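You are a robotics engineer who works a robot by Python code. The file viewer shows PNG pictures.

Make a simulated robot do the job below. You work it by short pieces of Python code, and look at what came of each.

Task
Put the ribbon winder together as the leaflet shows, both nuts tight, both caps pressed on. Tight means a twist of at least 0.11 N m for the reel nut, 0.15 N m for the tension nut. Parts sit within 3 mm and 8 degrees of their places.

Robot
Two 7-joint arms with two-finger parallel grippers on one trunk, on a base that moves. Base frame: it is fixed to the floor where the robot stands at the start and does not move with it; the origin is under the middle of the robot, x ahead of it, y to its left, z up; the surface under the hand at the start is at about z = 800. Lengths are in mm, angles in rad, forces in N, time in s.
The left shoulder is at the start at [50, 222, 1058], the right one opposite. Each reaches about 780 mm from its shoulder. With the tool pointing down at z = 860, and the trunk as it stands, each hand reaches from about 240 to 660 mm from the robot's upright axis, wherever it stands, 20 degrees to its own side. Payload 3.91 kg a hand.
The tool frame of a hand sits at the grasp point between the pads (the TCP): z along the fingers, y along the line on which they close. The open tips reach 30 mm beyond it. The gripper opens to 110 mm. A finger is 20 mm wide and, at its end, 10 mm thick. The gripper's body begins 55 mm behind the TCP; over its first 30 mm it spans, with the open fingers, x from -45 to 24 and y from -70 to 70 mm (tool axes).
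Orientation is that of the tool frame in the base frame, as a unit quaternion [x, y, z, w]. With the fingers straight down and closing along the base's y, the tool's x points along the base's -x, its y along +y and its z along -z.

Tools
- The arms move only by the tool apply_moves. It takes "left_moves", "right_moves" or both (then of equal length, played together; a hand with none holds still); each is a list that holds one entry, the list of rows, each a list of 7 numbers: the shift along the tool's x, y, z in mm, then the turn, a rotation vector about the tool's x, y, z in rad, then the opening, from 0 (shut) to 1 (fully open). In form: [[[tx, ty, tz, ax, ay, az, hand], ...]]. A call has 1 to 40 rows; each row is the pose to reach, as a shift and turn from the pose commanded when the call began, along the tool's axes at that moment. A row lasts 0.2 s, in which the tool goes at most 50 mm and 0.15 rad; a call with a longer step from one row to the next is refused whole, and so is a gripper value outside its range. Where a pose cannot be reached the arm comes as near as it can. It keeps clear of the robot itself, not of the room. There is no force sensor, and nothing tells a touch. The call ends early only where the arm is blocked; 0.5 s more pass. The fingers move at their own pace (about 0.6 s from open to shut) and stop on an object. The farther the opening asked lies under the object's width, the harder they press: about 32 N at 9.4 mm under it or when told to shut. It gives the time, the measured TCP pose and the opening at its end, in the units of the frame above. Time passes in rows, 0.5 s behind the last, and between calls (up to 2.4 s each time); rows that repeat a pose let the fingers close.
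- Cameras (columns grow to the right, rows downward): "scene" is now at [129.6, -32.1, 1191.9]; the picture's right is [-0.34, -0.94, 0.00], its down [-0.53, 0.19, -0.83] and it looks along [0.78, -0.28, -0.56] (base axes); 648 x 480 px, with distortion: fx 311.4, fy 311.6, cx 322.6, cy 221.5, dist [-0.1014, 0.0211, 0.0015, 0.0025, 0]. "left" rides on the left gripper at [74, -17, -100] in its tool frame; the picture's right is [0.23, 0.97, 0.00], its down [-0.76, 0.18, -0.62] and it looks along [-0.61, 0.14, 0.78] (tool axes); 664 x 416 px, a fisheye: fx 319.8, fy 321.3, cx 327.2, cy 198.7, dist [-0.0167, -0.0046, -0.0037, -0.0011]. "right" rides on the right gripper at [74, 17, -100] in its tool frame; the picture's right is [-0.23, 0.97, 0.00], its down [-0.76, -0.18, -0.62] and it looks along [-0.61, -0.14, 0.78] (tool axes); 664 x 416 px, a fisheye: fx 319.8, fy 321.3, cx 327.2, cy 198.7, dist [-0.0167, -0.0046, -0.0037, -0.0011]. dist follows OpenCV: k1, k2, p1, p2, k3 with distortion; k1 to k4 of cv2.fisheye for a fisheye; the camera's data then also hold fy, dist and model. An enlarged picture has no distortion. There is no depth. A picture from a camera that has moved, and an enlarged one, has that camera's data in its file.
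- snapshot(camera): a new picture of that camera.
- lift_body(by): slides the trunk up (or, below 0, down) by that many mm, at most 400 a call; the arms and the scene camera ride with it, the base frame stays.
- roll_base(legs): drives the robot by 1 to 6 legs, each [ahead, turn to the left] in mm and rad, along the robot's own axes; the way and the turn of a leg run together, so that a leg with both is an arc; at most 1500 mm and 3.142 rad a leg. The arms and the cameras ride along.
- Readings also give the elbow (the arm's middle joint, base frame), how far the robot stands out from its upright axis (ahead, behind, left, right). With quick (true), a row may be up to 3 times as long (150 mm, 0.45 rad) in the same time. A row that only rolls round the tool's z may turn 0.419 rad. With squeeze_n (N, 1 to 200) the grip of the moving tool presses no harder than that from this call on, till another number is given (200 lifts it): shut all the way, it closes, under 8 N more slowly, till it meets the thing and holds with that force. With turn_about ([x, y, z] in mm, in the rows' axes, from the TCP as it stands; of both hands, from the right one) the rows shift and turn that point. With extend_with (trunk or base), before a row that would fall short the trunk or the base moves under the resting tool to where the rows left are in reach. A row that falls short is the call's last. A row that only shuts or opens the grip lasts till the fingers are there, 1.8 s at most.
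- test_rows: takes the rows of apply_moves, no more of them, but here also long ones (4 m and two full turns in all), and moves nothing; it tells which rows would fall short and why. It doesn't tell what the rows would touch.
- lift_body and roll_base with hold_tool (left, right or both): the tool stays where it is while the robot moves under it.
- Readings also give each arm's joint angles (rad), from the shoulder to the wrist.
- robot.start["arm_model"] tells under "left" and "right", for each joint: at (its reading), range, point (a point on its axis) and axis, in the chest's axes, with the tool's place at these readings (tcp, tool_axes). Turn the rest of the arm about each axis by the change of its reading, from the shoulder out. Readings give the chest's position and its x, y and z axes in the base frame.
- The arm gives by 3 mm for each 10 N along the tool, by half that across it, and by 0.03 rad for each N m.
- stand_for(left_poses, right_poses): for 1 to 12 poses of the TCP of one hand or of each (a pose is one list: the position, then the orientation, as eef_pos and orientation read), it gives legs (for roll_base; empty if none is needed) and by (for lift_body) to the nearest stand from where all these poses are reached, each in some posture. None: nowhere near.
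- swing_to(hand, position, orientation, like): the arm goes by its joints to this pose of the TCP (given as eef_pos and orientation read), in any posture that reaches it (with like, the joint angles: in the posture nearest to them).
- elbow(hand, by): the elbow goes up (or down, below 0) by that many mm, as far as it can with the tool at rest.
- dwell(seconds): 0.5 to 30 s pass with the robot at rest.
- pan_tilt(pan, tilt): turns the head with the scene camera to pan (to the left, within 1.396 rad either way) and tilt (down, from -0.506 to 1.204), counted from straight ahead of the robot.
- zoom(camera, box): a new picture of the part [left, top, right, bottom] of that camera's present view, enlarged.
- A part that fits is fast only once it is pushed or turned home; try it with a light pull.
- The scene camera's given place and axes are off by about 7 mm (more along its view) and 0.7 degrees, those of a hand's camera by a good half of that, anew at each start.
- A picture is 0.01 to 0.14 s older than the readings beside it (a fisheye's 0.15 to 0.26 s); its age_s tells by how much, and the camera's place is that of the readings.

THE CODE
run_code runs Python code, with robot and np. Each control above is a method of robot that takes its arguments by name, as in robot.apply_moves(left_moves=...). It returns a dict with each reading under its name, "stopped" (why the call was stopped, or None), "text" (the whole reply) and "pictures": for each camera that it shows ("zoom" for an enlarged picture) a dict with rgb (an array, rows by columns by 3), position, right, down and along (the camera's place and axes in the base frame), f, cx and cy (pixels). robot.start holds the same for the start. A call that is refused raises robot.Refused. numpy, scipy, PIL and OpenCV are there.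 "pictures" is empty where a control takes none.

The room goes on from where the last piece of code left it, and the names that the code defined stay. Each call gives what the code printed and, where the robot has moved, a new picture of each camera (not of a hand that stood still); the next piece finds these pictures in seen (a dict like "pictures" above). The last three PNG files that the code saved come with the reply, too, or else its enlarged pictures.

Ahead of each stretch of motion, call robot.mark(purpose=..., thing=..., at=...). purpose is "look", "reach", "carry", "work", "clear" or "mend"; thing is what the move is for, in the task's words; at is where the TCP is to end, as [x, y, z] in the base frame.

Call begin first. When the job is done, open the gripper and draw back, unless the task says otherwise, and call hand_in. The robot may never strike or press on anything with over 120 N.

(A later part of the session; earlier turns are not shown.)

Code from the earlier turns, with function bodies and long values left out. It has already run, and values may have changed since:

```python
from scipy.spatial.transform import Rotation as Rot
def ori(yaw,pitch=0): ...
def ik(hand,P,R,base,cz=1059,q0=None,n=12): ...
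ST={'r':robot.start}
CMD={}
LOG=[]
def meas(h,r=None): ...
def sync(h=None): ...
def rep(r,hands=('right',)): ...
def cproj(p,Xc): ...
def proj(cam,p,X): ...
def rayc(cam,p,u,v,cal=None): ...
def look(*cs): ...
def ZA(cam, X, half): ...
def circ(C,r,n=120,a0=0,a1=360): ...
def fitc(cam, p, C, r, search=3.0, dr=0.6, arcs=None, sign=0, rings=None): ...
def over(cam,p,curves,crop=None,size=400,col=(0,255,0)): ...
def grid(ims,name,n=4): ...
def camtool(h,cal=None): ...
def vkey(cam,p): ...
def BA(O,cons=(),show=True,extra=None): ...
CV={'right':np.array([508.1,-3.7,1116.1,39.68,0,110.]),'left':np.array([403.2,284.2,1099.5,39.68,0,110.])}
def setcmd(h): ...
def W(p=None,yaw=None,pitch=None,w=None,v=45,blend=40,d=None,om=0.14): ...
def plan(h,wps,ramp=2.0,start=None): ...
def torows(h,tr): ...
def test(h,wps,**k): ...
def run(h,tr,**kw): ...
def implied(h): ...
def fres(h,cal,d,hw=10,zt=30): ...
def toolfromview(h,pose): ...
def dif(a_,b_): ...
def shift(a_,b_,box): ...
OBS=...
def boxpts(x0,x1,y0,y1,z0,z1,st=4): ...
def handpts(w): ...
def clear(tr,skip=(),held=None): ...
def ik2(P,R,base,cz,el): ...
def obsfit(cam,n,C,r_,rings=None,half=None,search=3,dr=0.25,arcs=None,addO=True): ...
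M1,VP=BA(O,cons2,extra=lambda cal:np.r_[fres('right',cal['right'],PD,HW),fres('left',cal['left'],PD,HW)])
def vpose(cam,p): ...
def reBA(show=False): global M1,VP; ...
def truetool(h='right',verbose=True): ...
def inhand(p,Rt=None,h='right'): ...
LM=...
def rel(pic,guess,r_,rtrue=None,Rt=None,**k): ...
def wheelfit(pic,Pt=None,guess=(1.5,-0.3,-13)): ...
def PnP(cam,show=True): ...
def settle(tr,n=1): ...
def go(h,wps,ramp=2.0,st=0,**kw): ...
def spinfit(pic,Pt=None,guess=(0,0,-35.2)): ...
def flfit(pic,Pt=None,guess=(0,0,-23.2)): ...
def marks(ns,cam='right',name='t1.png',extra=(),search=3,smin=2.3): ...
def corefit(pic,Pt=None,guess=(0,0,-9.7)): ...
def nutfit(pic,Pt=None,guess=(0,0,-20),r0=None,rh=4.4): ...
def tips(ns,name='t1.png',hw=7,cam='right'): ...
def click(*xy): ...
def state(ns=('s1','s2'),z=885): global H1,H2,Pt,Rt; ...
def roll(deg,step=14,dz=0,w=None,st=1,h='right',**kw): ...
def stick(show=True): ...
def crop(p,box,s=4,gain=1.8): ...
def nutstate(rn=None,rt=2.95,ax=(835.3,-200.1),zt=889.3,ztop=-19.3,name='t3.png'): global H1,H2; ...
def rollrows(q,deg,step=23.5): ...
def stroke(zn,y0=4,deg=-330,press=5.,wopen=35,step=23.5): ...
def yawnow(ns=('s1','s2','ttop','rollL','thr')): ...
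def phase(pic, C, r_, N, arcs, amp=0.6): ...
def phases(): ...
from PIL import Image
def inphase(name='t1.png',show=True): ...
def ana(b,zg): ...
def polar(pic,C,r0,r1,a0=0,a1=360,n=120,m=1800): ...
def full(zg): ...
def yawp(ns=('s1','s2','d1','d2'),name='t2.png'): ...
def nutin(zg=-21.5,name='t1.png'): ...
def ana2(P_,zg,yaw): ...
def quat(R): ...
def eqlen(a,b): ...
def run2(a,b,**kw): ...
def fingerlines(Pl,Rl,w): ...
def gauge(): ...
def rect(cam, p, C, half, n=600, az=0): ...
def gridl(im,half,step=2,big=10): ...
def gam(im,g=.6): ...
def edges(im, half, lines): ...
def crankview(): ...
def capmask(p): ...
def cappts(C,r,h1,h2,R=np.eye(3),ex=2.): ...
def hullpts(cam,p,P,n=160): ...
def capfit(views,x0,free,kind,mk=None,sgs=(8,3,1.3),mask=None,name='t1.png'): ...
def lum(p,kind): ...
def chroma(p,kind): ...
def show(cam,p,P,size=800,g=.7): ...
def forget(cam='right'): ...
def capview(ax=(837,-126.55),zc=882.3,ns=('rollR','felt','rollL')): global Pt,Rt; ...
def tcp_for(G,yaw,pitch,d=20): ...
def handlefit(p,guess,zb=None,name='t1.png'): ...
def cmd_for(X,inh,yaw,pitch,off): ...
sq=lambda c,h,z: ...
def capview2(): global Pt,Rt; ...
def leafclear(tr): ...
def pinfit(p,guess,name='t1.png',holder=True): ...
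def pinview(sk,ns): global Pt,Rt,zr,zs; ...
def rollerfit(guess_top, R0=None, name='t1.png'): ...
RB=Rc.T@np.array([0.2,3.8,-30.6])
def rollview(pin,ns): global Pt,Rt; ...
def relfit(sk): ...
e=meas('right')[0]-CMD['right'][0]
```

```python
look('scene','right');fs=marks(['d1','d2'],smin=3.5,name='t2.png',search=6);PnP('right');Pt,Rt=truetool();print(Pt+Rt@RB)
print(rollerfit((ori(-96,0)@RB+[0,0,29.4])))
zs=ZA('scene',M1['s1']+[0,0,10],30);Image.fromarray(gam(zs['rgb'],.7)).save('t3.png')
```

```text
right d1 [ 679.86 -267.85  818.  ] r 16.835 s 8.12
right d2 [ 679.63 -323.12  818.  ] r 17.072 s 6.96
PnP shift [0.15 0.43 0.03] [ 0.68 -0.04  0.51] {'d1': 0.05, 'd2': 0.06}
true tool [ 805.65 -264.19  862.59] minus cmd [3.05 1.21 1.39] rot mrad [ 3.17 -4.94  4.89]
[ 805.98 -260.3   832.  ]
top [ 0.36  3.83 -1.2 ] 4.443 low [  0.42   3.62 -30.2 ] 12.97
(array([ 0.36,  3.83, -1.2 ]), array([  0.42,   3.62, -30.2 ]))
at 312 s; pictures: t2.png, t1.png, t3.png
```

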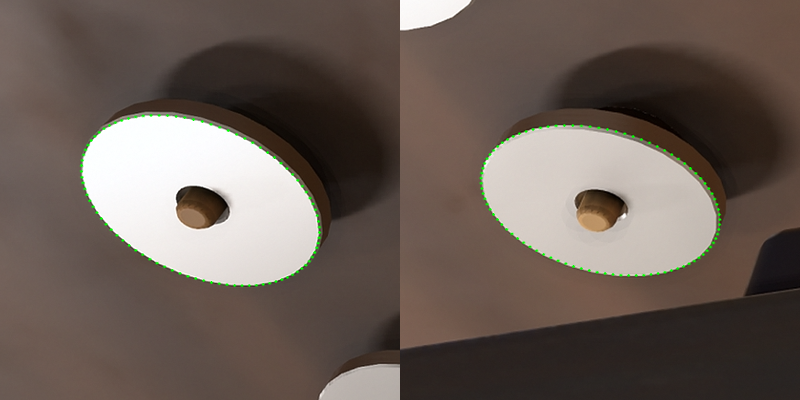

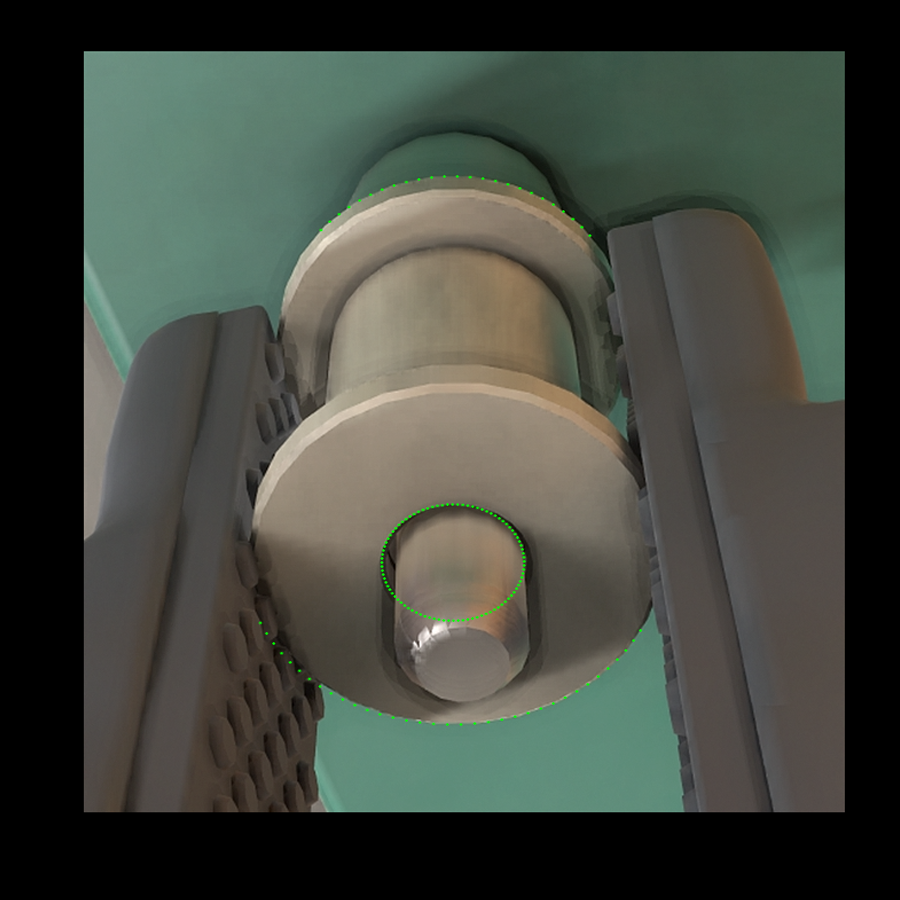

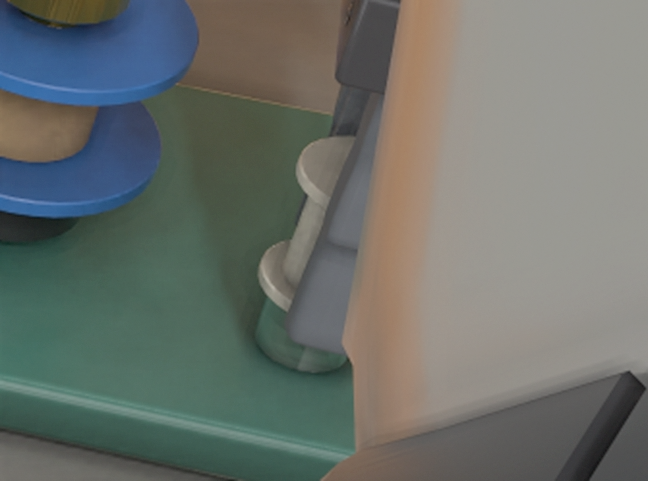

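```python
print(ST['r']['text'])
print(M1.keys())
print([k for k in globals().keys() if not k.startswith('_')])
```

```text
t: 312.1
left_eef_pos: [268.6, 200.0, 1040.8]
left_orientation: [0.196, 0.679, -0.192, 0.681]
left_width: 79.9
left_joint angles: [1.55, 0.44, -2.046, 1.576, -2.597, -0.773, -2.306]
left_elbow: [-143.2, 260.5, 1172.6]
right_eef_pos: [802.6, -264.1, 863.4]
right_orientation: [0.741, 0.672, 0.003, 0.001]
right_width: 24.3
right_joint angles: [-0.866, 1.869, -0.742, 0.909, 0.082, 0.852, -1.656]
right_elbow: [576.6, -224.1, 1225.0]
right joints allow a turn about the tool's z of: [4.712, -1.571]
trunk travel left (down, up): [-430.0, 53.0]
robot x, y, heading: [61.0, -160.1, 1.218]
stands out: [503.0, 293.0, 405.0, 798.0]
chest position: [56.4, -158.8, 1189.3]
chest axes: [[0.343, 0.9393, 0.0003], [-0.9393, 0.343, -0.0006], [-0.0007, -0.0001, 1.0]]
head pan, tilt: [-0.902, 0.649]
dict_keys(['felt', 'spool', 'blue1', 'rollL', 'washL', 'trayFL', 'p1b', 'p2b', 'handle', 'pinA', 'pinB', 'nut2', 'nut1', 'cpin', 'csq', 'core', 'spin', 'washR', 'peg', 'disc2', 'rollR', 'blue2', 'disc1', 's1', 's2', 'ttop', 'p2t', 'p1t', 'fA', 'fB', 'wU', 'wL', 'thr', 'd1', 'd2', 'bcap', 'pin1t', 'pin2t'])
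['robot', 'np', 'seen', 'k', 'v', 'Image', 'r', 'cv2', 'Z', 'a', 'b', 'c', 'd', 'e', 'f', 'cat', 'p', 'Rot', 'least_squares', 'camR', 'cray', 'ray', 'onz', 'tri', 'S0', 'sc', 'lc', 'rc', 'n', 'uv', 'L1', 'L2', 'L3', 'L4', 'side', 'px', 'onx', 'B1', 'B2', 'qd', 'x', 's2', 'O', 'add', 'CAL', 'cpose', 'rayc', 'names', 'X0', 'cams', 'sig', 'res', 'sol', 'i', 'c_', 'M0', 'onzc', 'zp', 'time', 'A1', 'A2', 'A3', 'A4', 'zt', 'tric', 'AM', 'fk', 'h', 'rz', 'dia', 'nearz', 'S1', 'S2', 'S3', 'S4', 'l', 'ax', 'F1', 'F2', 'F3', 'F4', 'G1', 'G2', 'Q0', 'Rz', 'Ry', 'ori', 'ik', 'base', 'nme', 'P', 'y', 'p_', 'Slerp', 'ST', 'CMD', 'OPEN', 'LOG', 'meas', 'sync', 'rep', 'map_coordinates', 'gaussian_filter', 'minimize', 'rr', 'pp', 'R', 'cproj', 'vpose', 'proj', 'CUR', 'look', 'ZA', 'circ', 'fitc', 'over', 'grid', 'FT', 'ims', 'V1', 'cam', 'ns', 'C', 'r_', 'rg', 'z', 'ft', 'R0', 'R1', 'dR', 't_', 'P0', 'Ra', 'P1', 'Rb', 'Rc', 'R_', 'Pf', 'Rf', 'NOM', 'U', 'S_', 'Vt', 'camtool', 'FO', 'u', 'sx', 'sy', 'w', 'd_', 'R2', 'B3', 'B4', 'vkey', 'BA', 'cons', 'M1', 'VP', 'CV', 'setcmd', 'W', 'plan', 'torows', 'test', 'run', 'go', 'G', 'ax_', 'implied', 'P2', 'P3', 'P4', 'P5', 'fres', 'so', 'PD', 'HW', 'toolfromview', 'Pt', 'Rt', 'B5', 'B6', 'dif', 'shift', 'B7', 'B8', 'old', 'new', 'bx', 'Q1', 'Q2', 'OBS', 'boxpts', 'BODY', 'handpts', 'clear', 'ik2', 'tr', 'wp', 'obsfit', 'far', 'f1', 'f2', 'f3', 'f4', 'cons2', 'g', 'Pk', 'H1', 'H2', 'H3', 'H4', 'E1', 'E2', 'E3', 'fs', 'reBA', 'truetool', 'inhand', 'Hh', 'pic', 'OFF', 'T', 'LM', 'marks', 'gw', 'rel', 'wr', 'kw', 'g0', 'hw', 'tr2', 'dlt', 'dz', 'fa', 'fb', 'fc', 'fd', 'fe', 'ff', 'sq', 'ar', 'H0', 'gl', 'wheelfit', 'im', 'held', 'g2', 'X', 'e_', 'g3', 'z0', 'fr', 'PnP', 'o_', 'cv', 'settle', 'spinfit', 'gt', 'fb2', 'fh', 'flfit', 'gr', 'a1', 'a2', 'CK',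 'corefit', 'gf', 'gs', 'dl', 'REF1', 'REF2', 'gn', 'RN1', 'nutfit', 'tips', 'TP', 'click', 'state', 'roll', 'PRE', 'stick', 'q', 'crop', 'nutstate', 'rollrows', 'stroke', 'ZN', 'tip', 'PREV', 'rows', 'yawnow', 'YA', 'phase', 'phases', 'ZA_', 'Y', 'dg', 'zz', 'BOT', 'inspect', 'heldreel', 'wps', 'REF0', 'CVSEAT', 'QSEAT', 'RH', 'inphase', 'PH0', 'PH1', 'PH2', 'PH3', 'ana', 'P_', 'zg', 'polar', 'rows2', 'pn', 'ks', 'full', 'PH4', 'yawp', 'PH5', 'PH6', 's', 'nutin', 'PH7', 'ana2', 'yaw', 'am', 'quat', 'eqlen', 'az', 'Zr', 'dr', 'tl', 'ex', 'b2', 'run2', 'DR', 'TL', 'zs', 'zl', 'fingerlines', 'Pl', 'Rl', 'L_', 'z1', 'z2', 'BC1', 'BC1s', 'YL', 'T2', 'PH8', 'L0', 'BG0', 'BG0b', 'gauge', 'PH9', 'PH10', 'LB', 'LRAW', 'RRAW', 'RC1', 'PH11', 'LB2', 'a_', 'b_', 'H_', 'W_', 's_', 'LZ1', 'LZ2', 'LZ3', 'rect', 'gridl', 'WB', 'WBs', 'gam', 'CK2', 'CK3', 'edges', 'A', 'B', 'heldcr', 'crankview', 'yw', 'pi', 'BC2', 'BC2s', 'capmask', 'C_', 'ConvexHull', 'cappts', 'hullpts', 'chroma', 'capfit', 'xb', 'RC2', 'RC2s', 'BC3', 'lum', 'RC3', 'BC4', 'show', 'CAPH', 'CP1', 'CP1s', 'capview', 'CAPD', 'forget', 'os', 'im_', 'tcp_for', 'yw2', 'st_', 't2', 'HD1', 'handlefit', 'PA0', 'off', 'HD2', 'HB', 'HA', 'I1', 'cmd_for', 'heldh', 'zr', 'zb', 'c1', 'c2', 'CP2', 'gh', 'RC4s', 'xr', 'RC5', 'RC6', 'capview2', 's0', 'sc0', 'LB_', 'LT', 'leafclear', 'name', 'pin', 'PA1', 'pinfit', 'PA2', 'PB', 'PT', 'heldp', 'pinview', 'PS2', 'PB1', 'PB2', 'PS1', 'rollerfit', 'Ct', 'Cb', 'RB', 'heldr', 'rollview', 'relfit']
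at 312 s; pictures: none, as the robot has not moved
```

```python
am=robot.start['arm_model']['right']
print([ (j['range']) for j in am['joints']] if 'joints' in am else am)
def pose(p,yaw,pitch): return [float(x) for x in p]+[float(x) for x in Rot.from_matrix(ori(yaw,pitch)).as_quat()]
for nm,ps in {'t':[pose([831,-347,z],y,0) for z in(862,905) for y in(-20,-96,-180,-300)],
              's2v':[pose([860.6,-297,z],-96,0) for z in(860,905)],
              's2p':[pose([860.6,-297,z],-20,7) for z in(860,905)],
              'all':[pose([860.6,-297,z],-96,0) for z in(860,905)]+[pose([831,-347,z],-96,0) for z in(862,905)]+[pose([479,-385,838],-96,0),pose([492,-10,838],-96,0),pose([692,-30,838],-96,0)]}.items():
    print(nm,robot.stand_for(right_poses=ps)['text'])
```

```text
{'at': [-0.14102, 2.26317, 0.56514, 1.79769, -0.81263, 1.71095, -2.60455], 'range': [[-1.15192, 2.96706], [-0.40143, 2.56563], [-2.56563, 2.56563], [0.03491, 2.51327], [-2.86234, 2.86234], [-2.00713, 2.00713], [-3.00197, 3.00197]], 'point': [[50.0, -157.8, 0.0], [50.0, -222.2, 0.0], [58.0, -291.0, 56.4], [94.6, -444.5, 193.9], [178.8, -411.3, 220.4], [345.4, -312.1, 247.8], [345.4, -312.1, 192.8]], 'axis': [[0.0, -1.0, 0.0], [-0.9901, 0.0, 0.1405], [0.0897, -0.7697, 0.632], [-0.4389, 0.5391, 0.7188], [0.851, 0.5062, 0.1398], [-0.5112, 0.8594, -0.0002], [0.0003, -0.0001, -1.0]], 'slides': [False, False, False, False, False, False, False], 'tcp': [345.5, -312.2, 57.8], 'tool_axes': [[-1.0, 0.0004, -0.0003], [0.0004, 1.0, -0.0001], [0.0003, -0.0001, -1.0]]}
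t legs: [[0.0, 0.321], [-237.2, 0.0], [0.0, -0.059]]
by: -100.0
s2v legs: None
by: None
s2p legs: None
by: None
all legs: None
by: None
at 312 s; pictures: scene
```

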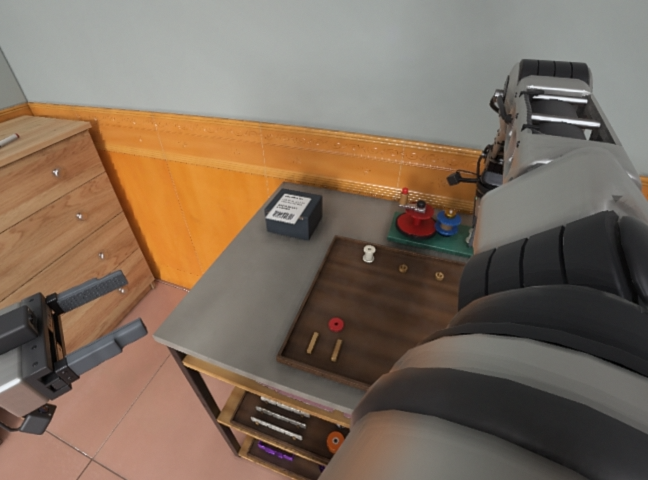

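```python
def tp(*qs):
    t=robot.test_rows(right_moves=[torows('right',np.array(qs,float))])['text'];print(qs[-1],'->',t.replace('\n',' | '))
up=[803,-265,930,-96,0,34]
for q in ([859,-298,905,-20,12,34],[859,-298,860,-20,12,34],[859,-298,860,-20,15,34],[859,-298,860,-20,7,34],[859,-298,860,-150,-15,34],[830,-348,862,-96,0,34],[830,-348,862,-20,0,34],[830,-348,905,-20,0,34],[830,-348,905+90,-20,0,34],[830,-348,862+90,-20,0,34],[859,-298,860+90,-20,7,34],[859,-298,905+90,-20,7,34]): tp(up,q)
```

```text
[859, -298, 905, -20, 12, 34] -> every row is in reach
[859, -298, 860, -20, 12, 34] -> every row is in reach
[859, -298, 860, -20, 15, 34] -> every row is in reach
[859, -298, 860, -20, 7, 34] -> every row is in reach
[859, -298, 860, -150, -15, 34] -> every row is in reach
[830, -348, 862, -96, 0, 34] -> every row is in reach
[830, -348, 862, -20, 0, 34] -> every row is in reach
[830, -348, 905, -20, 0, 34] -> every row is in reach
[830, -348, 995, -20, 0, 34] -> every row is in reach
[830, -348, 952, -20, 0, 34] -> every row is in reach
[859, -298, 950, -20, 7, 34] -> every row is in reach
[859, -298, 995, -20, 7, 34] -> every row is in reach
at 312 s; pictures: scene
```

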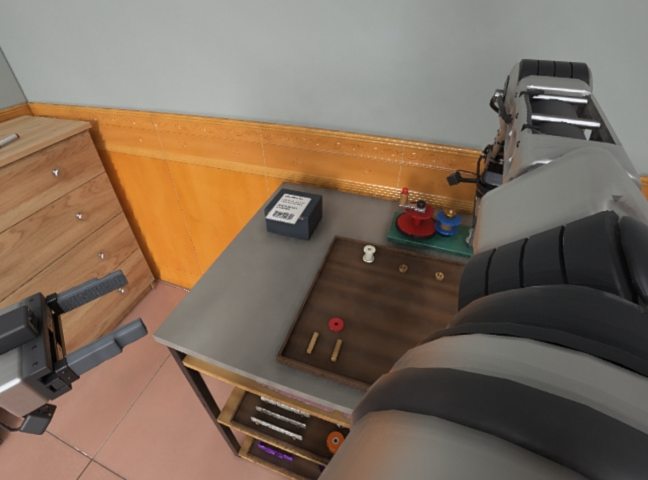

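```python
bs=[57,-160,1.218]
print('now',ik2([802.6,-264,863.4],ori(-96,0),bs,1189,0))
for cz in (1188,1140,1100):
    for nm,P_,yw,pi in (('t',[830,-348,862],-96,0),('t',[830,-348,885],-96,0),('s2',[859,-298,860],-96,0),('s2',[859,-298,860],-20,7),('s2',[859,-298,860],-20,12),('nut2',[479,-385,838],-96,0),('felt',[492,-10,838],-96,0)):
        e_,q_,el=ik2(P_,ori(yw,pi),bs,cz,0);print(cz,nm,P_[2],yw,pi,e_,q_,el)
for h,cv,rr in LOG[-40:]:
    if h=='right' and cv[0]>850: print(cv,rr['right_joint angles'],rr['chest position'])
```

```text
now (np.float64(0.0), array([-0.36,  1.76, -0.88,  0.92, -0.41,  0.88, -1.42]), array([ 569.  , -266.99, 1222.83]))
1188 t 862 -96 0 0.0 [-0.26  1.4  -0.32  0.27 -1.04  1.27 -1.63] [ 558.66 -286.91 1129.  ]
1188 t 885 -96 0 0.0 [-0.84  1.58 -0.41  0.43 -0.35  1.17 -1.67] [ 564.81 -285.54 1170.18]
1188 s2 860 -96 0 11.3 [ 0.51  1.35 -1.16  0.14 -0.97  1.26 -1.59] [ 568.01 -243.37 1118.75]
1188 s2 860 -20 7 0.0 [-0.15  1.42 -0.33  0.44 -1.24  1.13 -2.74] [ 562.01 -280.71 1135.22]
1188 s2 860 -20 12 0.0 [-0.58  1.63 -0.54  0.68 -0.64  0.82 -2.72] [ 568.36 -276.11 1183.68]
1188 nut2 838 -96 0 0.0 [-1.    1.96 -1.3   2.13 -1.29 -0.79 -0.5 ] [ 576.77 -209.11 1235.07]
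1188 felt 838 -96 0 0.0 [-0.91  2.07  0.06  2.13 -1.82  0.65  0.7 ] [ 570.8  -161.77 1260.56]
1140 t 862 -96 0 0.0 [-0.46  1.68 -1.02  0.52 -0.09  1.16 -1.72] [ 567.9  -277.16 1149.86]
1140 t 885 -96 0 0.0 [-0.24  1.74 -1.22  0.57 -0.12  1.17 -1.71] [ 566.06 -278.85 1169.05]
1140 s2 860 -96 0 4.5 [ 0.7   1.41 -1.14  0.14 -1.16  1.37 -1.59] [ 572.58 -244.23 1094.49]
1140 s2 860 -20 7 0.0 [-0.36  1.69 -0.75  0.61 -0.56  1.02 -2.8 ] [ 569.   -272.91 1153.93]
1140 s2 860 -20 12 0.0 [-0.16  1.77 -1.02  0.8  -0.55  0.84 -2.73] [ 565.72 -276.22 1178.73]
1140 nut2 838 -96 0 0.0 [-0.87  2.08 -1.53  2.21 -1.43 -0.84 -0.42] [ 569.66 -191.23 1221.93]
1140 felt 838 -96 0 0.0 [-0.64  2.19 -0.13  2.21 -1.63  0.61  0.6 ] [ 552.32 -163.2  1265.1 ]
1100 t 862 -96 0 0.0 [-0.11  1.78 -1.29  0.59 -0.18  1.19 -1.69] [ 563.44 -282.38 1141.04]
1100 t 885 -96 0 0.0 [ 0.03  1.82 -1.33  0.62 -0.28  1.22 -1.66] [ 559.09 -288.3  1154.56]
1100 s2 860 -96 0 1.1 [ 0.88  1.44 -0.93  0.14 -1.54  1.48 -1.58] [ 574.95 -244.68 1074.61]
1100 s2 860 -20 7 0.0 [-0.09  1.78 -0.99  0.68 -0.57  1.06 -2.78] [ 564.72 -277.47 1143.01]
1100 s2 860 -20 12 0.0 [ 0.04  1.85 -1.13  0.85 -0.62  0.9  -2.7 ] [ 558.39 -284.61 1163.82]
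1100 nut2 838 -96 0 0.0 [-0.73  2.19 -1.72  2.26 -1.59 -0.85 -0.35] [ 556.77 -181.79 1217.82]
1100 felt 838 -96 0 0.0 [-0.54  2.52 -0.29  2.26 -1.2   0.37  0.33] [ 498.75 -121.52 1294.16]
[ 854.43 -300.92  900.56 -150.    -15.      0.  ] [-0.628, 1.815, -1.054, 0.784, 0.417, 0.831, -1.005] [55.8, -159.3, 1187.4]
[ 854.03 -301.42  879.56 -150.    -15.      0.  ] [-0.681, 1.751, -0.929, 0.733, 0.321, 0.808, -0.972] [55.5, -159.1, 1187.5]
[ 854.03 -301.42  875.56 -150.    -15.      0.  ] [-0.689, 1.744, -0.906, 0.723, 0.3, 0.81, -0.962] [55.2, -159.8, 1187.3]
[ 854.03 -301.42  879.07 -150.    -15.     20.  ] [-0.681, 1.751, -0.925, 0.738, 0.314, 0.803, -0.97] [55.8, -159.3, 1186.6]
at 312 s; pictures: none, as the robot has not moved
```

```python
OBS['roll1']=(805.6,-260.7,13,861)
YR,PR=-35,9
top=np.array([692.05,-30.2,836.3]);Tg=top-ori(YR,PR)[:,2]*2.7;print(Tg)
hov=Tg-ori(YR,PR)[:,2]*0+[-1,0.3,36+70]
wps=[W([803.2,-265.0,862.5],w=35,v=3,blend=0),W([803.2,-265.0,915],v=22,blend=14),W(hov,YR,PR,40,v=45)]
tr=plan('right',wps);clear(tr);test('right',wps)
```

```text
[691.7  -29.96 838.97]
clearance [('roll1', -10.2), ('pin1', -1.2), ('s1', -0.4), ('nut1', 15.6), ('spindleT', 20.9)]
13 rows
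every row is in reach
at 312 s; pictures: scene
```

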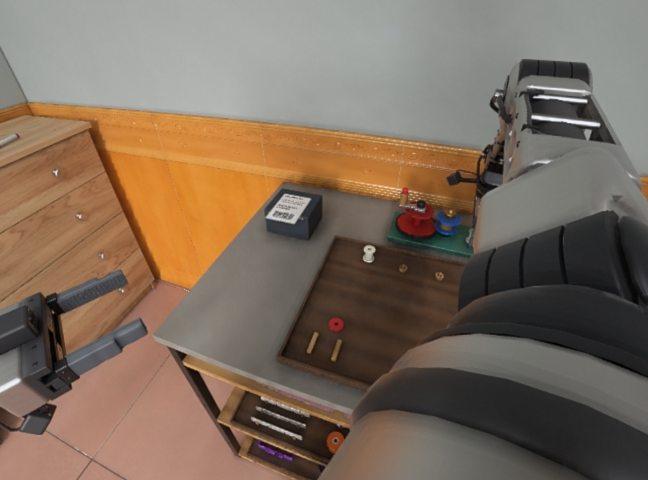

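```python
robot.mark(purpose='clear',thing='first roller',at=[803.2,-265,915])
go('right',[W(w=35)],ramp=0)
wps=[W([803.2,-265.0,915],v=22,blend=14),W(hov,YR,PR,40,v=45)]
clear(plan('right',wps))
robot.mark(purpose='reach',thing='second roller',at=[float(x) for x in Tg])
go('right',wps)
def lift(by):
    z0=ST['r']['chest position'][2];p0={h:meas(h)[0].copy() for h in CV}
    r=robot.lift_body(by=by);ST['r']=r
    for h in CV: CV[h][2]+=by;setcmd(h)
    rep(r,('right','left'));return r
lift(-70)
```

```text
t=312.7 right pos [ 804.1 -264.8  860.6] err [ 1.5  0.6 -0.6] rot err(mrad) [ 2.53 -5.8   7.13] w 34.9 q [-0.87  1.87 -0.74  0.91  0.08  0.85 -1.66] elbow [ 576.5 -225.5 1226.4] chest z 1188.9
clearance [('roll1', 2.1), ('s1', 6.9), ('pin1', 11.1), ('nut1', 15.6), ('spindleT', 21.1)]
t=315.7 right pos [689.6 -28.9 946.3] err [-1.1   0.76  1.33] rot err(mrad) [ 7.67 -4.67  6.76] w 40.1 q [-0.66  2.5  -0.53  1.66 -0.45  0.55 -1.74] elbow [ 511.7 -103.8 1356.6] chest z 1188.1
t=317.1 right pos [691.6 -29.3 877.1] err [0.9  0.36 2.13] rot err(mrad) [ 8.27 -2.77  6.71] w 40.1 q [-0.66  2.49 -0.53  1.66 -0.45  0.55 -1.74] elbow [ 511.6 -104.5 1288.3] chest z 1117.5
t=317.1 left pos [269.1 200.5 971.4] err [-0.9  0.5  1.4] rot err(mrad) [ 6.02 -4.67  1.32] w 79.9 q [ 1.56  0.44 -2.05  1.58 -2.59 -0.78 -2.31] elbow [-142.9  262.6 1104.8] chest z 1117.5
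at 317 s; pictures: scene, right, left
```

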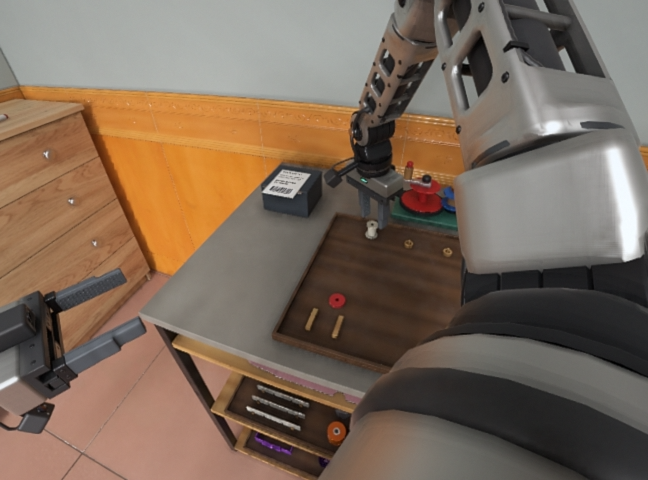

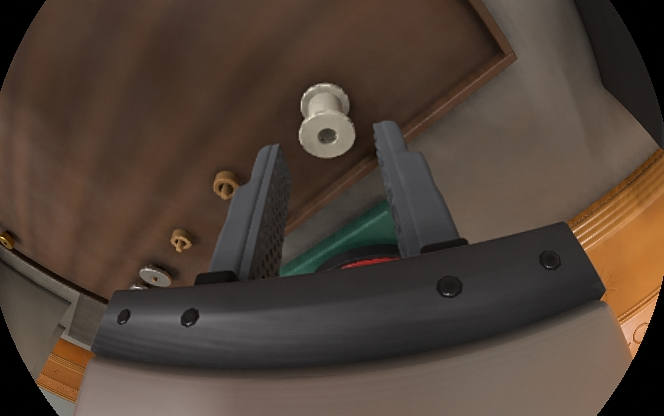

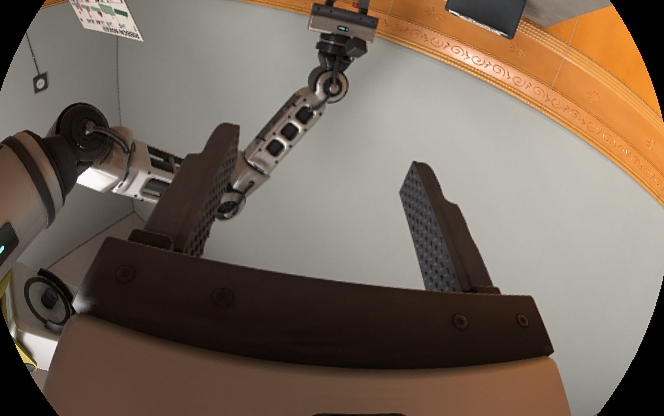

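```python
print(LM)
look('scene','right');fs=marks(['rollL','d1'],smin=3.5,name='t2.png',search=6);PnP('right');Pt,Rt=truetool()
zr=ZA('right',M1['rollL']+[0,0,-12],30)
c=fitc('right',zr,M1['rollL'],4.4,search=3,dr=.2,rings=[(13,0,[(100,260)])]);print(c['C'],c['r'])
b=fitc('right',zr,c['C']+[0,0,-29],12.95,search=2,dr=.05,arcs=[(-60,60)]);print(b['C'],b['r'])
Image.fromarray(gam(over('right',zr,c['draw']+b['draw'],size=800),.8)).save('t1.png')
```

```text
{'s1': (4.95, [(8.25, 0, None)]), 's2': (4.95, [(8.25, 0, None)]), 'p1t': (2.0, []), 'p2t': (1.3, []), 'ttop': (2.0, []), 'washL': (4.4, [(11, 0, [(70, 290)])]), 'rollL': (4.4, [(13, 0, [(70, 290)])]), 'rollR': (4.4, [(13, 0, [(70, 290)])]), 'felt': (3.4, [(13.8, 0, [(70, 290)])]), 'core': (6.4, [(14.9, 0, [(70, 290)])]), 'nut1': (4.3, []), 'nut2': (3.3, []), 'spin': (2.6, []), 'thr': (2.95, []), 'handle': (3.3, []), 'pinA': (2.1, []), 'pinB': (2.1, []), 'cpin': (1.4, []), 'disc1': (17, []), 'disc2': (17, []), 'd1': (17, []), 'd2': (17, [])}
right rollL [693.8  -29.48 836.27] r 4.425 s 5.38
right d1 [ 681.68 -269.63  818.  ] r 17.15 s 6.29
PnP shift [-0.78 -1.45 -1.25] [ 1.14  0.34 -0.79] {'rollL': 0.01, 'd1': 0.05}
true tool [691.44 -29.55 873.63] minus cmd [ 0.73  0.11 -1.34] rot mrad [ 8.16 -2.91  6.56]
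[692.28 -30.18 836.27] 4.38254259490406
[692.23 -30.14 807.27] 12.932340706545302
at 317 s; pictures: t2.png, t1.png
```

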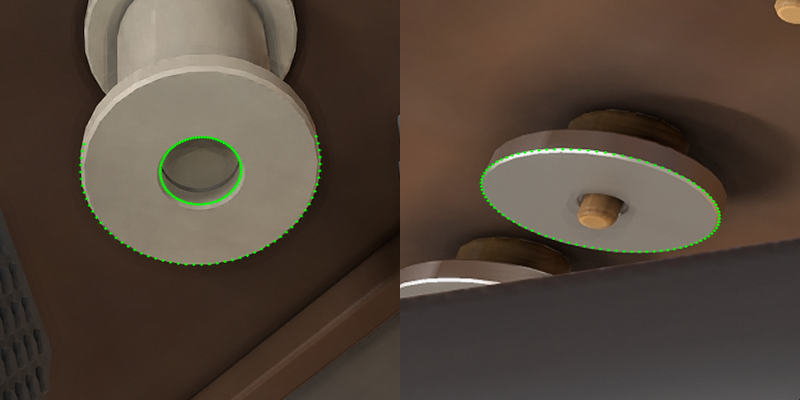

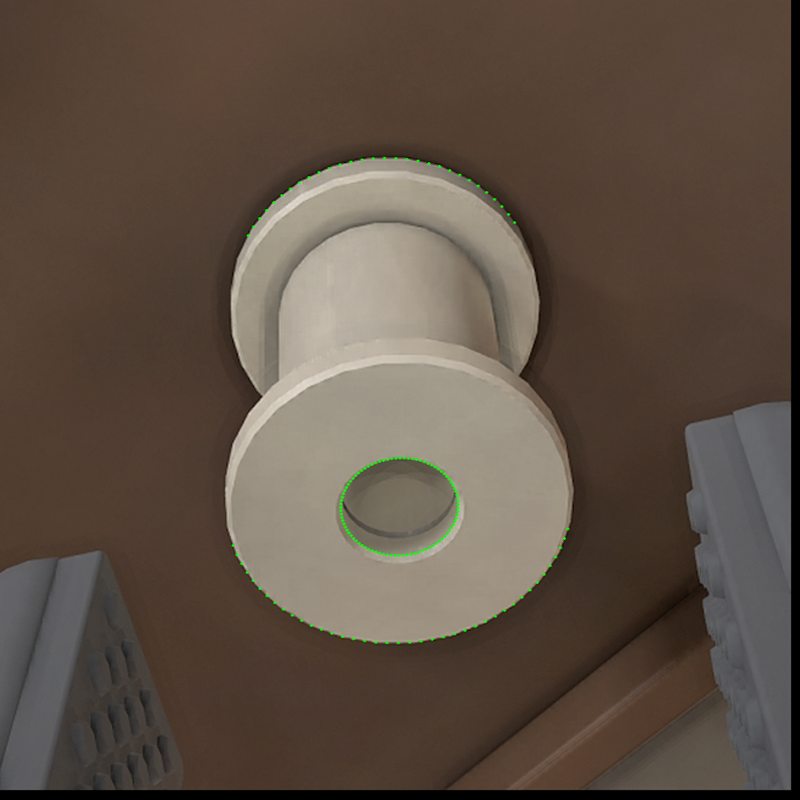

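```python
robot.mark(purpose='reach',thing='second roller',at=[691.2,-30.1,839.9])
go('right',[W([691.2,-30.1,839.9],w=36,v=14)],ramp=2)
go('right',[W(w=0)],ramp=0,squeeze_n=22,st=0)
look('right')
Ct,Cb=rollerfit(np.array([0.3,-0.2,-2.7]))
```

```text
t=318.4 right pos [690.4 -29.1 839.9] err [-0.8  1.   0. ] rot err(mrad) [ 3.87 -3.47  6.46] w 36.5 q [-0.74  2.4  -0.44  1.63 -0.62  0.52 -1.61] elbow [ 531.9 -113.4 1261.8] chest z 1117.6
t=319.7 right pos [690.4 -29.  840. ] err [-0.8  1.1  0.1] rot err(mrad) [ 3.87 -3.47  6.46] w 24.2 q [-0.74  2.4  -0.44  1.63 -0.62  0.52 -1.61] elbow [ 531.9 -113.4 1261.8] chest z 1117.5
top [ 1.24 -0.73 -2.7 ] 4.4 low [  1.06  -0.7  -31.7 ] 12.92
at 320 s; pictures: scene, right, t1.png
```

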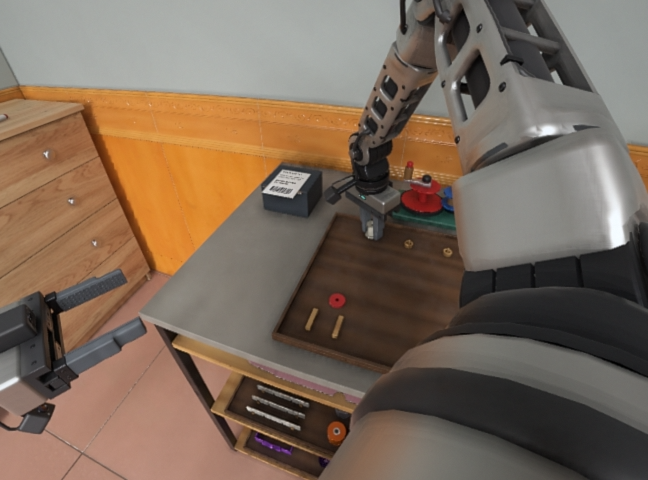

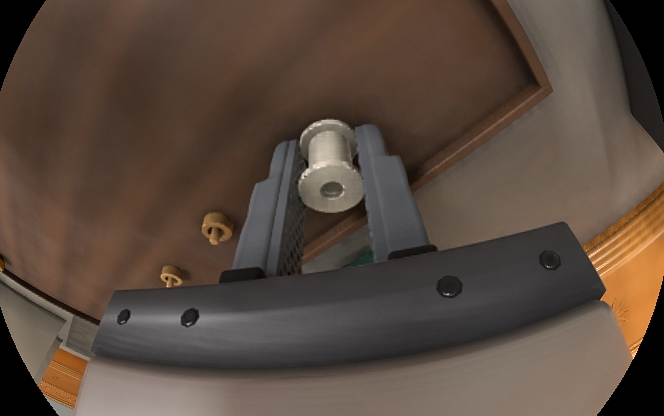

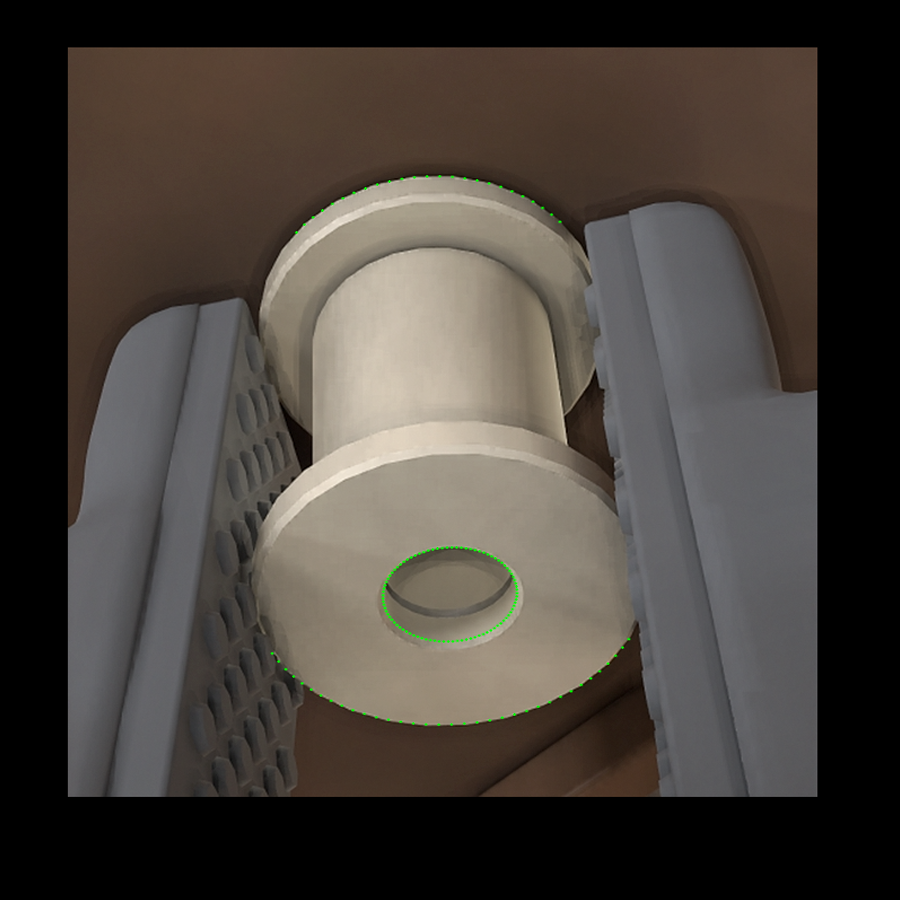

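```python
Rc=CMD['right'][1];RB=Rc.T@(Cb+[0,0,-0.4]);print(RB)
heldr=np.vstack([circ(Cb+[0,0,dz],13,12) for dz in(0,15,29)])@Rc
OBS.pop('rollL',None)
hv=cmd_for(M1['pin2t']+[0,0,3.5],RB,YR,PR,np.array([2.0,1.2,-0.5]));print(hv)
wps=[W(d=[0,0,45],v=25,blend=30),W([775,-215,925],v=45,blend=60),W(hv+[0,0,12],v=35,blend=12),W(hv,v=8)]
tr=plan('right',wps);clear(tr,held=heldr);test('right',wps)
```

```text
[ 3.77  0.03 31.9 ]
[ 857.74 -297.7   905.9 ]
clearance [('pin2', 5.2), ('pin1', 19.8), ('fl2', 26.1), ('nut1', 26.4), ('roll1', 27.8)]
13 rows
every row is in reach
at 320 s; pictures: scene
```

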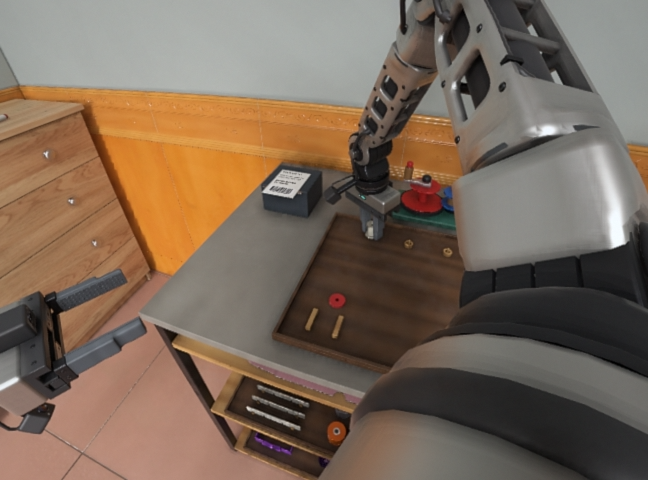

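```python
robot.mark(purpose='carry',thing='roller onto the second pin',at=[857.7,-297.7,863.5])
go('right',wps,st=2)
look('scene','right');fs=marks(['thr','ttop','d1','d2'],smin=3.0,name='t2.png',search=5);PnP('right');Pt,Rt=truetool();print(Pt+Rt@RB)
relfit('s2')
```

```text
t=322.8 right pos [ 858.6 -297.2  905.3] err [ 0.86  0.5  -0.6 ] rot err(mrad) [ 4.47 -1.57  6.41] w 24.2 q [ 0.04  1.84 -1.04  0.74 -0.7   1.08 -2.45] elbow [ 560.  -283.1 1182. ] chest z 1117.7
thr out of view
right ttop [ 831.31 -345.1   866.42] r 1.978 s 2.7
ttop rejected
d1 out of view
d2 out of view
Traceback (most recent call last):
  File "code195", line 3, in <module>
    look('scene','right');fs=marks(['thr','ttop','d1','d2'],smin=3.0,name='t2.png',search=5);PnP('right');Pt,Rt=truetool();print(Pt+Rt@RB)
                                                                                             ~~~^^^^^^^^^
  File "code57", line 10, in PnP
    so=least_squares(rs,np.zeros(6),loss='soft_l1',f_scale=2,x_scale='jac');x=so.x
  File "code57", line 8, in rs
    R=Rot.from_rotvec(x[3:]).as_matrix()@R0;v=(X-P0-x[:3])@R;v/=np.linalg.norm(v,axis=1)[:,None]
                                               ~^~~
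ValueError: operands could not be broadcast together with shapes (0,) (3,)
at 323 s; pictures: scene, right, t2.png
```

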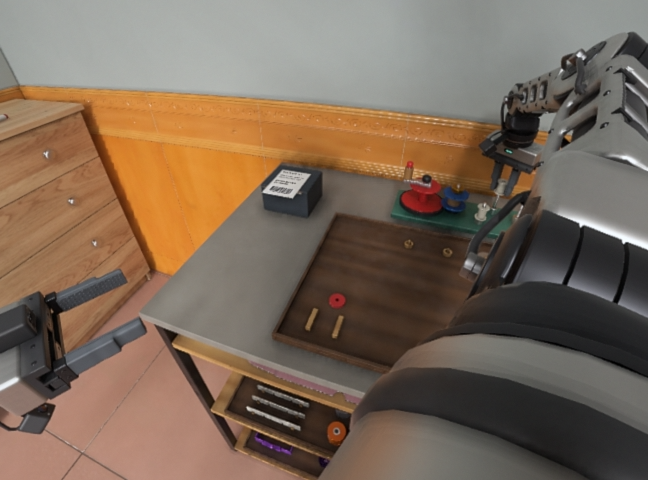

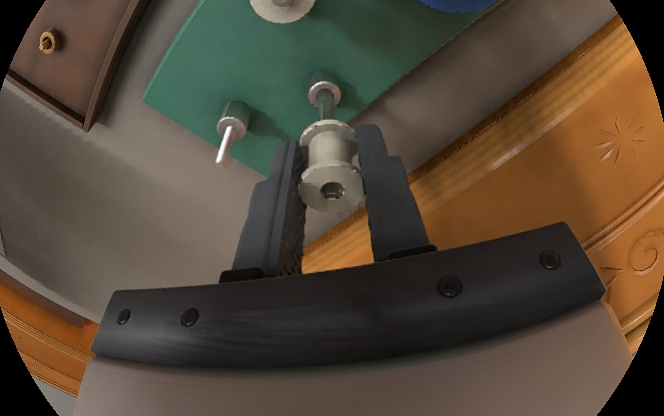

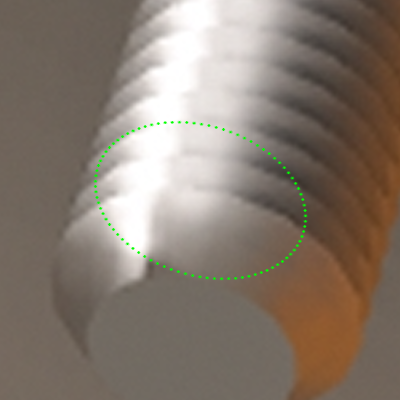

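```python
Pt,Rt=truetool();print(Pt+Rt@RB)
def relfit(sk):
    zr=ZA('right',M1[sk]+[0,0,38],34);B_=Pt+Rt@RB
    a2=fitc('right',zr,M1[sk],4.95,search=3,dr=.15,arcs=[(-110,110)],rings=[(8.25,0,[(-110,110)])])
    b=fitc('right',zr,B_+[0,0,.4],12.95,search=1.5,dr=.05,arcs=[(-55,55)])
    c=fitc('right',zr,B_+[0,0,29.4],4.4,search=1.5,dr=.15,rings=[(13,0,[(110,250)])])
    for g in(a2,b,c):print(g['C'],round(g['r'],2))
    zs=ZA('scene',M1[sk]+[0,0,38],30)
    grid([gam(over('right',zr,a2['draw']+b['draw']+c['draw'],size=900),.8),over('scene',zs,[circ(M1[sk],8.25,30),circ(b['C'],13,30),circ(M1[sk]+[0,0,39.2],2.8,20)],size=900)],'t1.png')
relfit('s2')
zt_=ZA('right',M1['ttop']+[0,0,-15],25);Image.fromarray(gam(over('right',zt_,[circ(M1['ttop'],2,20),circ([831.2,-346.6,835],9,30)],size=700),.8)).save('t2.png')
```

```text
true tool [ 861.9  -297.85  905.82] minus cmd [ 4.15 -0.15 -0.08] rot mrad [ 2.49 -1.21  5.52]
[ 863.   -298.47  873.72]
[ 862.36 -298.55  830.64] 4.94
[ 863.01 -298.53  874.12] 12.9
[ 863.18 -298.6   903.12] 4.39
at 323 s; pictures: t1.png, t2.png
```

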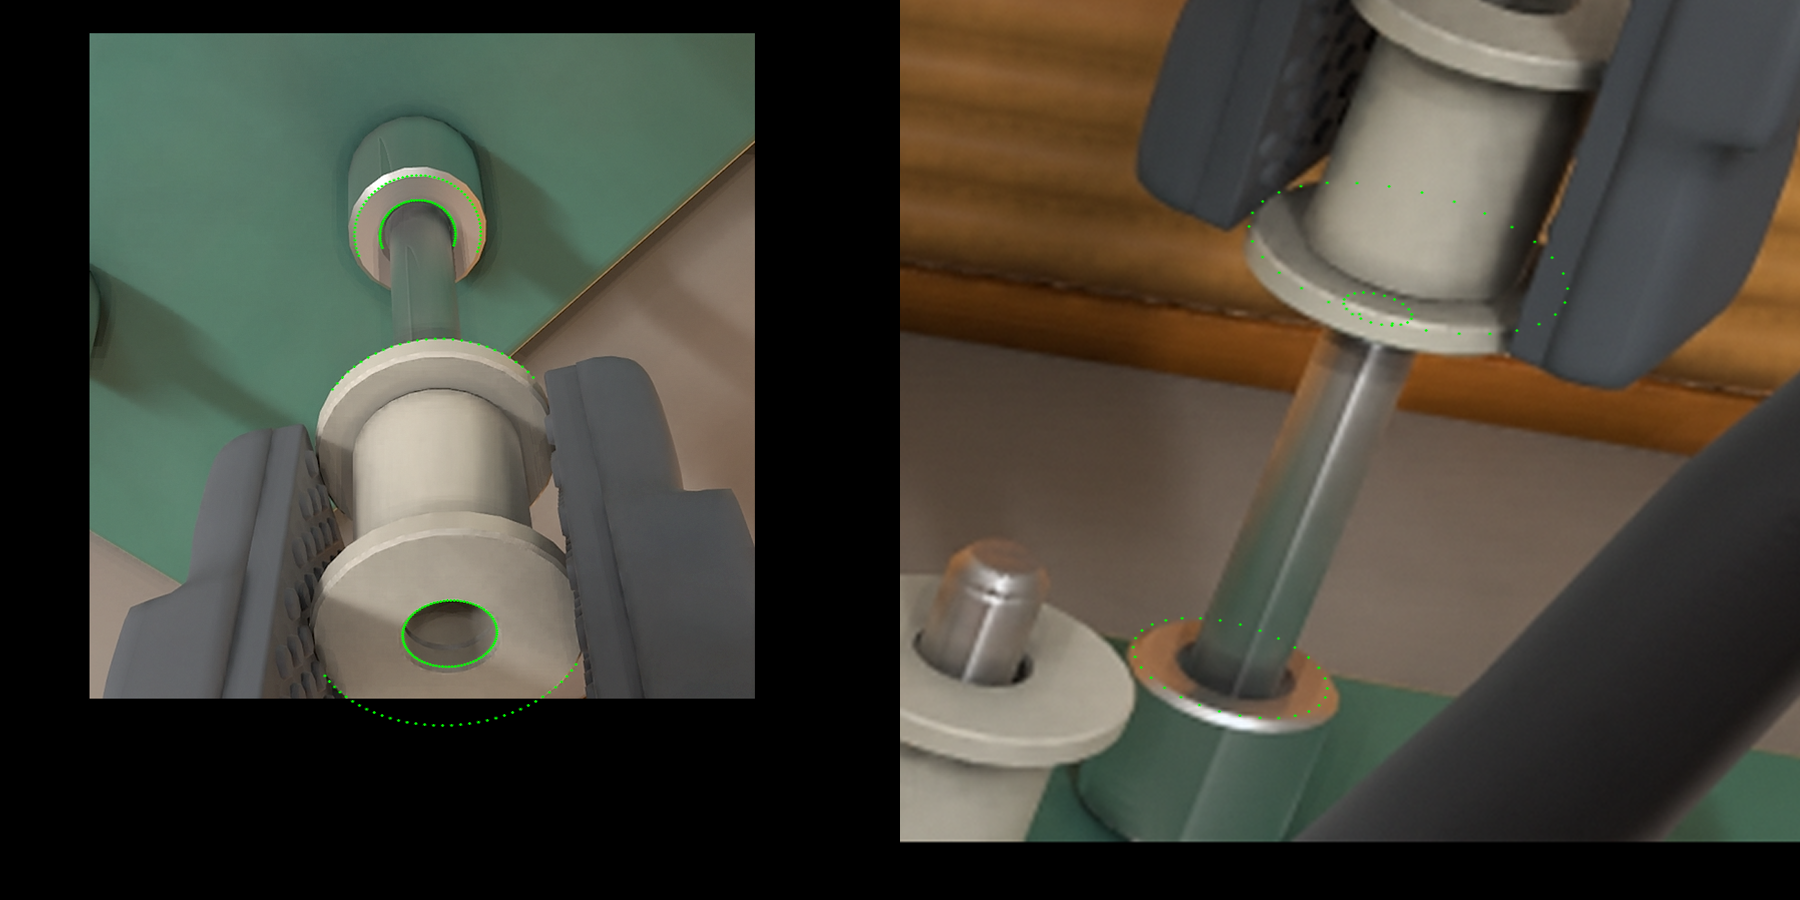

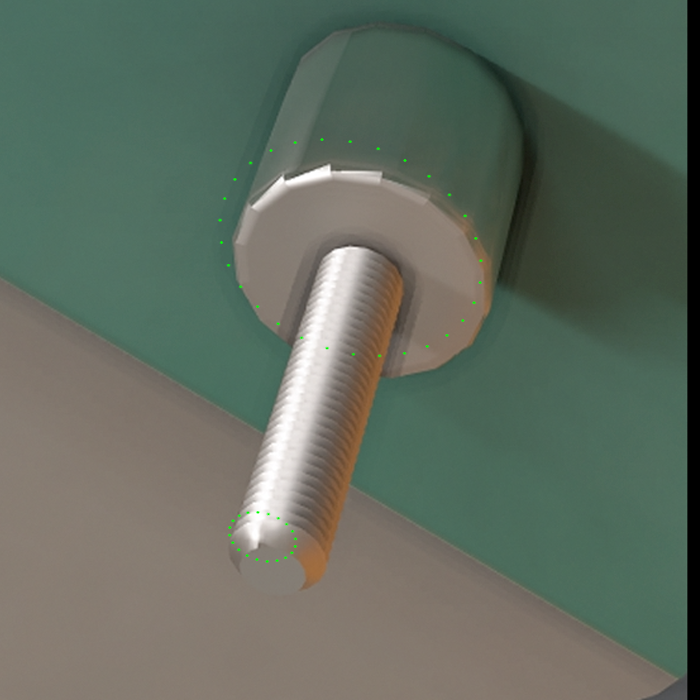

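```python
ft=obsfit('right','ttop',M1['ttop']+[1.6,-1.4,0],2.0,[],search=.8,dr=.15)
fs2=obsfit('right','s2',M1['s2']+[1.7,-1.35,0],4.95,[(8.25,0,[(-110,110)])],search=.6,dr=.1)
grid([ft['im'],fs2['im']],'t2.png')
PnP('right');Pt,Rt=truetool();print(Pt+Rt@RB,M1['pin2t'])
```

```text
right ttop [ 833.05 -348.7   866.42] r 1.996 s 2.28
right s2 [ 862.39 -298.5   830.64] r 4.906 s 3.13
PnP shift [-1.32  0.78 -1.32] [ 0.74 -0.36 -1.18] {'s2': 0.04, 'ttop': 0.04}
true tool [ 860.54 -297.09  904.48] minus cmd [ 2.79  0.62 -1.42] rot mrad [ 3.23 -1.58  4.33]
[ 861.65 -297.68  872.38] [ 860.8 -297.2  869.8]
at 323 s; pictures: t2.png
```

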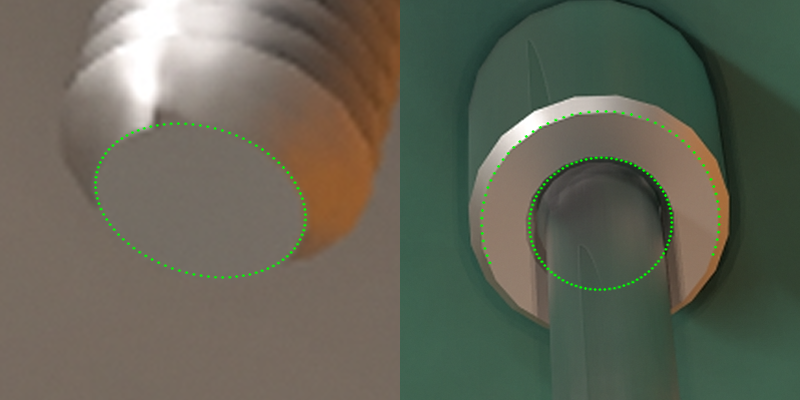

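```python
c0=CV['right'][:3]+[-0.85,0.5,0]
r=go('right',[W(c0+[0,0,-1],v=2,blend=.5),W(c0+[0,0,-12],v=2.6)],ramp=0,st=0)
e=meas('right')[0]-CMD['right'][0]
if e[2]<2.2:
    r=go('right',[W(c0+[0,0,-42.3],v=5)],ramp=1.5,st=1)
look('scene','right');print(rollerfit(Ct))
zs=ZA('scene',M1['s2']+[-20,15,20],50);Image.fromarray(gam(zs['rgb'],.8)).save('t3.png')
```

```text
t=324.1 right pos [ 856.6 -296.   893.7] err [-0.29  1.2  -0.2 ] rot err(mrad) [ 3.87 -3.47  6.46] w 24.2 q [ 0.04  1.82 -1.04  0.74 -0.71  1.06 -2.44] elbow [ 559.4 -283.6 1173.2] chest z 1117.7
t=326.0 right pos [ 858.  -295.3  863.6] err [1.11 1.9  0.  ] rot err(mrad) [ 3.87 -3.47  6.46] w 24.2 q [ 0.02  1.75 -1.02  0.72 -0.73  1.03 -2.44] elbow [ 562.7 -278.4 1153.7] chest z 1117.8
top [ 1.22 -0.84 -2.7 ] 4.443 low [  1.16  -0.79 -31.7 ] 12.96
(array([ 1.22, -0.84, -2.7 ]), array([  1.16,  -0.79, -31.7 ]))
at 326 s; pictures: scene, right, t1.png, t3.png
```

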